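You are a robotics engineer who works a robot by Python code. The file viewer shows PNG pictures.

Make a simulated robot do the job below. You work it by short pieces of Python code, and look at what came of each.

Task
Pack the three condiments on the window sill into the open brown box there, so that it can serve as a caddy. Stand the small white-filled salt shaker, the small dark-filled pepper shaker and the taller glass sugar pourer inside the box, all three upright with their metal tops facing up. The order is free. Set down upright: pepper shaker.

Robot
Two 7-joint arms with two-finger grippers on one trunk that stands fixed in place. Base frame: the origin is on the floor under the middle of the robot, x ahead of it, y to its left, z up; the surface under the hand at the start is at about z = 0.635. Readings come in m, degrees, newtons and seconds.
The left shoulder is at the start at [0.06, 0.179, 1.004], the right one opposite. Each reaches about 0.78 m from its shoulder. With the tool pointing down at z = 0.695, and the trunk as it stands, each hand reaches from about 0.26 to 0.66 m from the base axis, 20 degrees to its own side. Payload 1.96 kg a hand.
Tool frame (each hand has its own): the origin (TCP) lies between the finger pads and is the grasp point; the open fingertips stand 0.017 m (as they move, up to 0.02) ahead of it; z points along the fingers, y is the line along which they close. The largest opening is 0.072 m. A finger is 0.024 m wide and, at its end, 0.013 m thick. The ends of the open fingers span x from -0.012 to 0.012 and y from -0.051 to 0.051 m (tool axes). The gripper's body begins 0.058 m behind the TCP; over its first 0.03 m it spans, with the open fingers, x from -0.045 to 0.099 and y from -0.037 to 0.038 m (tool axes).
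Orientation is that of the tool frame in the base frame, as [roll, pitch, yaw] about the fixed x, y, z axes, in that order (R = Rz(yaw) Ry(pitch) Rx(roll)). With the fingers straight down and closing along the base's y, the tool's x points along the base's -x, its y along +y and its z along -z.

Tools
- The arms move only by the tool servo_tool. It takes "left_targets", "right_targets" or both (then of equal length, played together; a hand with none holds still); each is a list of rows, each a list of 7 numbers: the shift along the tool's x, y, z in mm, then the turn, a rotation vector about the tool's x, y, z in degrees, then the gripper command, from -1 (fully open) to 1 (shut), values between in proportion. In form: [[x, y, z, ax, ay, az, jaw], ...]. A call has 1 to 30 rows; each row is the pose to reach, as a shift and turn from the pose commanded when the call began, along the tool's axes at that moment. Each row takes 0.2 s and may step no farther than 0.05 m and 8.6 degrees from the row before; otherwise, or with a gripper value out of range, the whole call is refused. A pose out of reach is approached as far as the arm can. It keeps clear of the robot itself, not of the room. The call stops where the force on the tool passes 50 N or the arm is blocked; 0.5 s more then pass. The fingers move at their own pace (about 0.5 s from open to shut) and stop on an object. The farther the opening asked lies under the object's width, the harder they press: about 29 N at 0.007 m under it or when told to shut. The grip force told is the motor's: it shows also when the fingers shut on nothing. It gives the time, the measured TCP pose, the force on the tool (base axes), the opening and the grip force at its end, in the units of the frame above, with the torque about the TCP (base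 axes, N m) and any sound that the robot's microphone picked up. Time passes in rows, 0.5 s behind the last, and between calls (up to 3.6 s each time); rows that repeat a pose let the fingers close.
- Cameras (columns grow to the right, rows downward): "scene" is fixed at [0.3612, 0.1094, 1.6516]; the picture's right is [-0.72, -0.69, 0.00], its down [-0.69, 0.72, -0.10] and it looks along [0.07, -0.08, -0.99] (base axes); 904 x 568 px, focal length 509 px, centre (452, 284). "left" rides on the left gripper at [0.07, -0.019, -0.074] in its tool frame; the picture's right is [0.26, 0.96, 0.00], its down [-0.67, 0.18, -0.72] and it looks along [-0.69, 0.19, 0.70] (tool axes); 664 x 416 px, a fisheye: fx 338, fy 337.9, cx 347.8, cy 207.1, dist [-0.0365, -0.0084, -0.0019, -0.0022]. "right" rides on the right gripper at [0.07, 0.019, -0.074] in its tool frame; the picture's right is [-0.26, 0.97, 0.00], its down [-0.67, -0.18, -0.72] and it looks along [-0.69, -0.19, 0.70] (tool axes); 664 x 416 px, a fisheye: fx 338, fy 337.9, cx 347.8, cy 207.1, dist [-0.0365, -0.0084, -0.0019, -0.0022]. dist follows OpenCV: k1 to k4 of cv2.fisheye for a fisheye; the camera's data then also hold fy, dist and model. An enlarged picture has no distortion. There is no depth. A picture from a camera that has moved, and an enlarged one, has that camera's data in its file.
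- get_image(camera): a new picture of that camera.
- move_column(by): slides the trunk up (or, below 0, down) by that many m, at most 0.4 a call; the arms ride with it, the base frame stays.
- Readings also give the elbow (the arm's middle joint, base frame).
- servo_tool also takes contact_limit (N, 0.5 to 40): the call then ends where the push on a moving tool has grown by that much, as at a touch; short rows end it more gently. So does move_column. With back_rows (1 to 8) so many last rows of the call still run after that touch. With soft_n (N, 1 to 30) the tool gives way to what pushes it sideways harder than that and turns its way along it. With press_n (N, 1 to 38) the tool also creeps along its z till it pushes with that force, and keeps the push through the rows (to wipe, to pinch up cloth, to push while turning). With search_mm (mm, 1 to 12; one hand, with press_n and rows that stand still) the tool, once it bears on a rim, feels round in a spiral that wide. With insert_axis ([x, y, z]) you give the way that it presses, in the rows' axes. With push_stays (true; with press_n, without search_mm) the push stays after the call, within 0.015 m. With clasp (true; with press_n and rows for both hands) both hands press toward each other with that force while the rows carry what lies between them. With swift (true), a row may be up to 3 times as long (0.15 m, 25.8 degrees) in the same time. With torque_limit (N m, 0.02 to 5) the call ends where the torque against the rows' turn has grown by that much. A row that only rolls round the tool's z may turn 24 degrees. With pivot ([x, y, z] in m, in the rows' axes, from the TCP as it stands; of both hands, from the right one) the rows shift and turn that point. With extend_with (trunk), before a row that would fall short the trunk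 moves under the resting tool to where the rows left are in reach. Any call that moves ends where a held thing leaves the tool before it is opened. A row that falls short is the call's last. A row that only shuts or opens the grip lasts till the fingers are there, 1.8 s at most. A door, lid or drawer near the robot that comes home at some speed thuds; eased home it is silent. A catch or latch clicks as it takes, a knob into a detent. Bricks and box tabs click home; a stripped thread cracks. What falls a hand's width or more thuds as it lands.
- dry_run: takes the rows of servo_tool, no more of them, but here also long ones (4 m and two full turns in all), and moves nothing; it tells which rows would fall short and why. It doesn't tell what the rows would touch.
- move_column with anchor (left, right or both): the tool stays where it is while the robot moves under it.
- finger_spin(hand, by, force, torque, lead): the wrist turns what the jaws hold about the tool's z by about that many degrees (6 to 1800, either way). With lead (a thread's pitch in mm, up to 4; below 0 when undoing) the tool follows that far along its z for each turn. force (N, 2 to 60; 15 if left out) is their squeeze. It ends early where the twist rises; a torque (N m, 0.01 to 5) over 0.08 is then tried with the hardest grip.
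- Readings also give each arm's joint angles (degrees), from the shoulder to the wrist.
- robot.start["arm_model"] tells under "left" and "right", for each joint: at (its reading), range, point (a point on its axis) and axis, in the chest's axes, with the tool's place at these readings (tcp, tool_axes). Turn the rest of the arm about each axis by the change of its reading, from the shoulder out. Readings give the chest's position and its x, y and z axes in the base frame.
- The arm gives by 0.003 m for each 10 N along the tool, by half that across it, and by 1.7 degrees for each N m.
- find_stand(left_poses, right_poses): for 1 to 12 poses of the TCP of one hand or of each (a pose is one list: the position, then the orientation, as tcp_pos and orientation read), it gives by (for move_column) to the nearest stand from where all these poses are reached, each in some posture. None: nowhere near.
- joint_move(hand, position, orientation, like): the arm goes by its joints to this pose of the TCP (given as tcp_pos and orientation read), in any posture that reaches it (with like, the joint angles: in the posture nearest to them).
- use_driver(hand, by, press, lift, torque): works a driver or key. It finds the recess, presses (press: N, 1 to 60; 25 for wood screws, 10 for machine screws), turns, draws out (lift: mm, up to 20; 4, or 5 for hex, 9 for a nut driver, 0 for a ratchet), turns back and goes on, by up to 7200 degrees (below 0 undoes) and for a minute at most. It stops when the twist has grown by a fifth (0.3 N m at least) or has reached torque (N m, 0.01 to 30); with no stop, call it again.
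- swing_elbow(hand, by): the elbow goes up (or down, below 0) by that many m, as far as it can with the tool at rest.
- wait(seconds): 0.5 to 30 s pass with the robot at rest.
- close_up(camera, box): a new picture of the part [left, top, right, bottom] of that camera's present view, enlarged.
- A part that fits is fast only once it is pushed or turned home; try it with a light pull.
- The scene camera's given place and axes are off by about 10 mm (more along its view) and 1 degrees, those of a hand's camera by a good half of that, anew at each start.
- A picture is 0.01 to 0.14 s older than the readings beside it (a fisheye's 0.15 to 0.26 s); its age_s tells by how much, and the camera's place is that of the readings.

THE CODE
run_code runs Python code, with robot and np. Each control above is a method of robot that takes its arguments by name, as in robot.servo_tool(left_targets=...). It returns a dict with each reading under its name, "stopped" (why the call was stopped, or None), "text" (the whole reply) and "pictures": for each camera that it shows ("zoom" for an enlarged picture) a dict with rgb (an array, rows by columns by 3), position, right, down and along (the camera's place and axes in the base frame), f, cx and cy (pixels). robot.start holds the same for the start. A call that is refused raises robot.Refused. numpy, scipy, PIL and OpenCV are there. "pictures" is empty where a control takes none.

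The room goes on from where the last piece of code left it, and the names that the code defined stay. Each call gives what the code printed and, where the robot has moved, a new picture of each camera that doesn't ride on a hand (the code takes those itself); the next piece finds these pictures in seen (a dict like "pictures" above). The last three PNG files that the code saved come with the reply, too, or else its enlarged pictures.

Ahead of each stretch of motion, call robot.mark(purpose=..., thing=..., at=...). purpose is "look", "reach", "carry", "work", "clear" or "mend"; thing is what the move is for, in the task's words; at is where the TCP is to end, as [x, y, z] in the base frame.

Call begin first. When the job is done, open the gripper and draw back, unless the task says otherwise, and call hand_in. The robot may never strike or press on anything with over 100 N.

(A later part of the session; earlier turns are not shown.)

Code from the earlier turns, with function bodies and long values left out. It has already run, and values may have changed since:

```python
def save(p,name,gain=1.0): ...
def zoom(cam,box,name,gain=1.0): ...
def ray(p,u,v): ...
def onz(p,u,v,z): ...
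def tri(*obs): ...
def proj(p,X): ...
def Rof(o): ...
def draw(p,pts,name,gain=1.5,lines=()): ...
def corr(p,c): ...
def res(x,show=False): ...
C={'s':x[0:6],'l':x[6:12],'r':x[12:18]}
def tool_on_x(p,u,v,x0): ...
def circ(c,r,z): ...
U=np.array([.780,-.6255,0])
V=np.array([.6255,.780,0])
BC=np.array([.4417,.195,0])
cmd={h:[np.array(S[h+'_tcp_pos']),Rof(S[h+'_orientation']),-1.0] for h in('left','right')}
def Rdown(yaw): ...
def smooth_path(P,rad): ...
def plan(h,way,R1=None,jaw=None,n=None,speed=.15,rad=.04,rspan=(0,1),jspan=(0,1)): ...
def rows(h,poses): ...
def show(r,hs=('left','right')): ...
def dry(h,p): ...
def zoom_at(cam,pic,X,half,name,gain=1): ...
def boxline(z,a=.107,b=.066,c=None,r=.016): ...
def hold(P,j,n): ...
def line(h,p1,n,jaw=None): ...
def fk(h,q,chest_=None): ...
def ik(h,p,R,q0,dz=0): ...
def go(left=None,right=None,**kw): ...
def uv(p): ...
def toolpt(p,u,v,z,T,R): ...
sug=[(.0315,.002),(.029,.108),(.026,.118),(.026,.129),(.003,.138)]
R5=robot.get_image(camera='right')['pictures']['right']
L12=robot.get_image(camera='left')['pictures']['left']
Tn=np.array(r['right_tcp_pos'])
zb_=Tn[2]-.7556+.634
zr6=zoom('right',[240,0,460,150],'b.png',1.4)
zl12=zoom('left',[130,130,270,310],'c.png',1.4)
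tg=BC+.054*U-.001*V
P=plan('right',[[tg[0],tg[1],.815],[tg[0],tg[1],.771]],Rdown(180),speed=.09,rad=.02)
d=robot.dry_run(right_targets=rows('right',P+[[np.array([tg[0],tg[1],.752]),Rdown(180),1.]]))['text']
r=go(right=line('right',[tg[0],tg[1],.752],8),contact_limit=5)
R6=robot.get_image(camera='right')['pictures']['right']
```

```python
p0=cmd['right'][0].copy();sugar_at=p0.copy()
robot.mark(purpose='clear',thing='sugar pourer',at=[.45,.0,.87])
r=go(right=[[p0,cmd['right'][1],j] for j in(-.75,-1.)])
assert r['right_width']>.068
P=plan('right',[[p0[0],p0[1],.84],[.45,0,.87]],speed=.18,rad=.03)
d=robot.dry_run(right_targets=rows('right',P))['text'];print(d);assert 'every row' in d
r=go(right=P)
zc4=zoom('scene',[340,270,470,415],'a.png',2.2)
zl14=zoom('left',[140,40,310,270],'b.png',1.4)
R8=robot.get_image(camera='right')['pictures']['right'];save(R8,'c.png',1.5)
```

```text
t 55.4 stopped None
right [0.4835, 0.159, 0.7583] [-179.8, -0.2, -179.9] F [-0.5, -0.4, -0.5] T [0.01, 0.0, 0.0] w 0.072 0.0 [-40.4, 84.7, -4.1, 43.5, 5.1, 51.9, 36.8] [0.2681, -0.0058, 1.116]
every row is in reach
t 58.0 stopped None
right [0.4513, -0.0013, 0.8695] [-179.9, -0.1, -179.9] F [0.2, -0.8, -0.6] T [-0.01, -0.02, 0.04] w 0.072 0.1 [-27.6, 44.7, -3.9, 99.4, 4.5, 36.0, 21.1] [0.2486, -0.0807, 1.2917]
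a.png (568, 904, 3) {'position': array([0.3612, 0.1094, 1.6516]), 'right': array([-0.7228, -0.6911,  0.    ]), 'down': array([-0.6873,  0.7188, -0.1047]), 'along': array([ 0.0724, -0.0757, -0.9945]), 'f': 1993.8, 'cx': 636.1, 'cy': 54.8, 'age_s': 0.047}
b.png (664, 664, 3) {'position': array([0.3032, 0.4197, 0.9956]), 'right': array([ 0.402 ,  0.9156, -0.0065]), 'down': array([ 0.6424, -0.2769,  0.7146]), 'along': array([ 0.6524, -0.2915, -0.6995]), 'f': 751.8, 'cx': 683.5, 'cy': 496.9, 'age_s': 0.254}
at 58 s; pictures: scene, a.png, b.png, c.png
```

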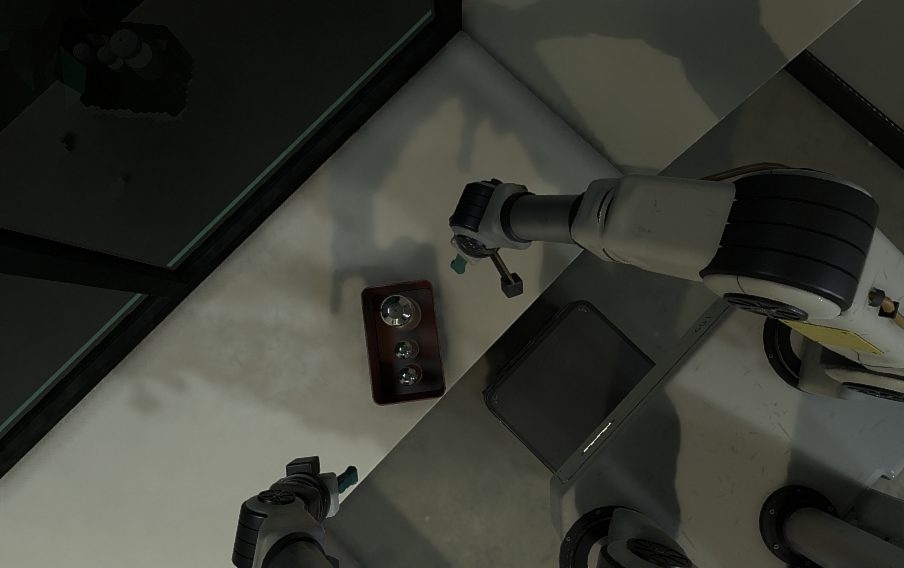

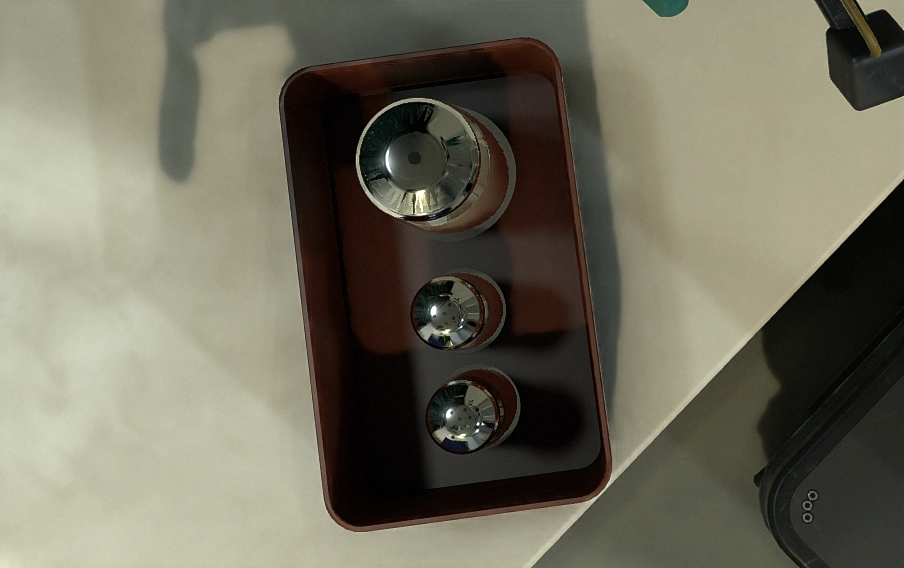

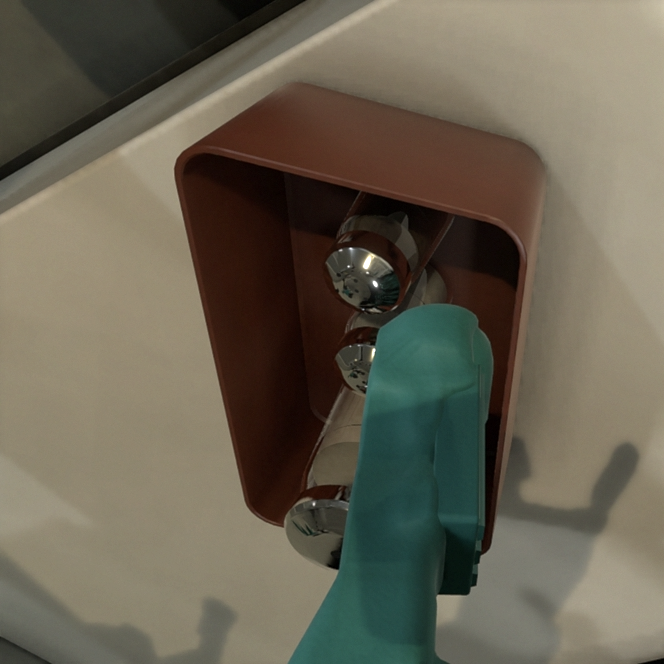

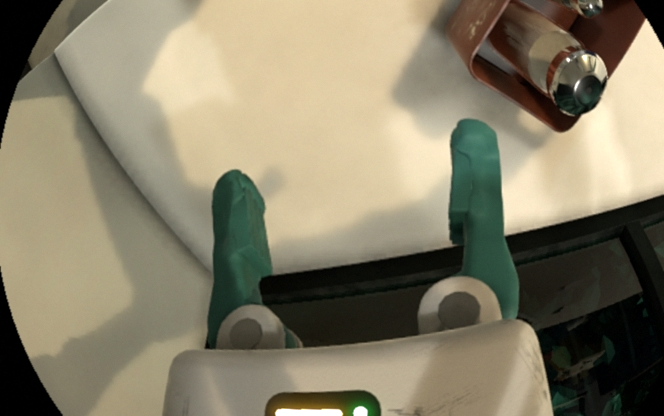

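```python
c=corr(zc4,C['s'])
for n,b,t,h in(('sugar',(451,175),(414,158),.137),('salt',(466,310),(448,314),.076),('pepper',(480,406),(463,417),.076)):
    B,Tp=onz(c,*b,.640),onz(c,*t,.638+h);print(n,uv(B),uv(Tp),'tilt',np.degrees(np.arctan(np.linalg.norm((B-Tp)[:2])/h)).round(1))
```

```text
sugar [ 0.0529 -0.0008] [ 0.0535 -0.0004] tilt 0.3
salt [-0.0146 -0.0002] [-0.0152  0.0002] tilt 0.5
pepper [-0.0622 -0.0015] [-0.0624 -0.0011] tilt 0.3
at 58 s; pictures: none, as the robot has not moved
```

Request:
hand_in()

```text
Handed in.
```

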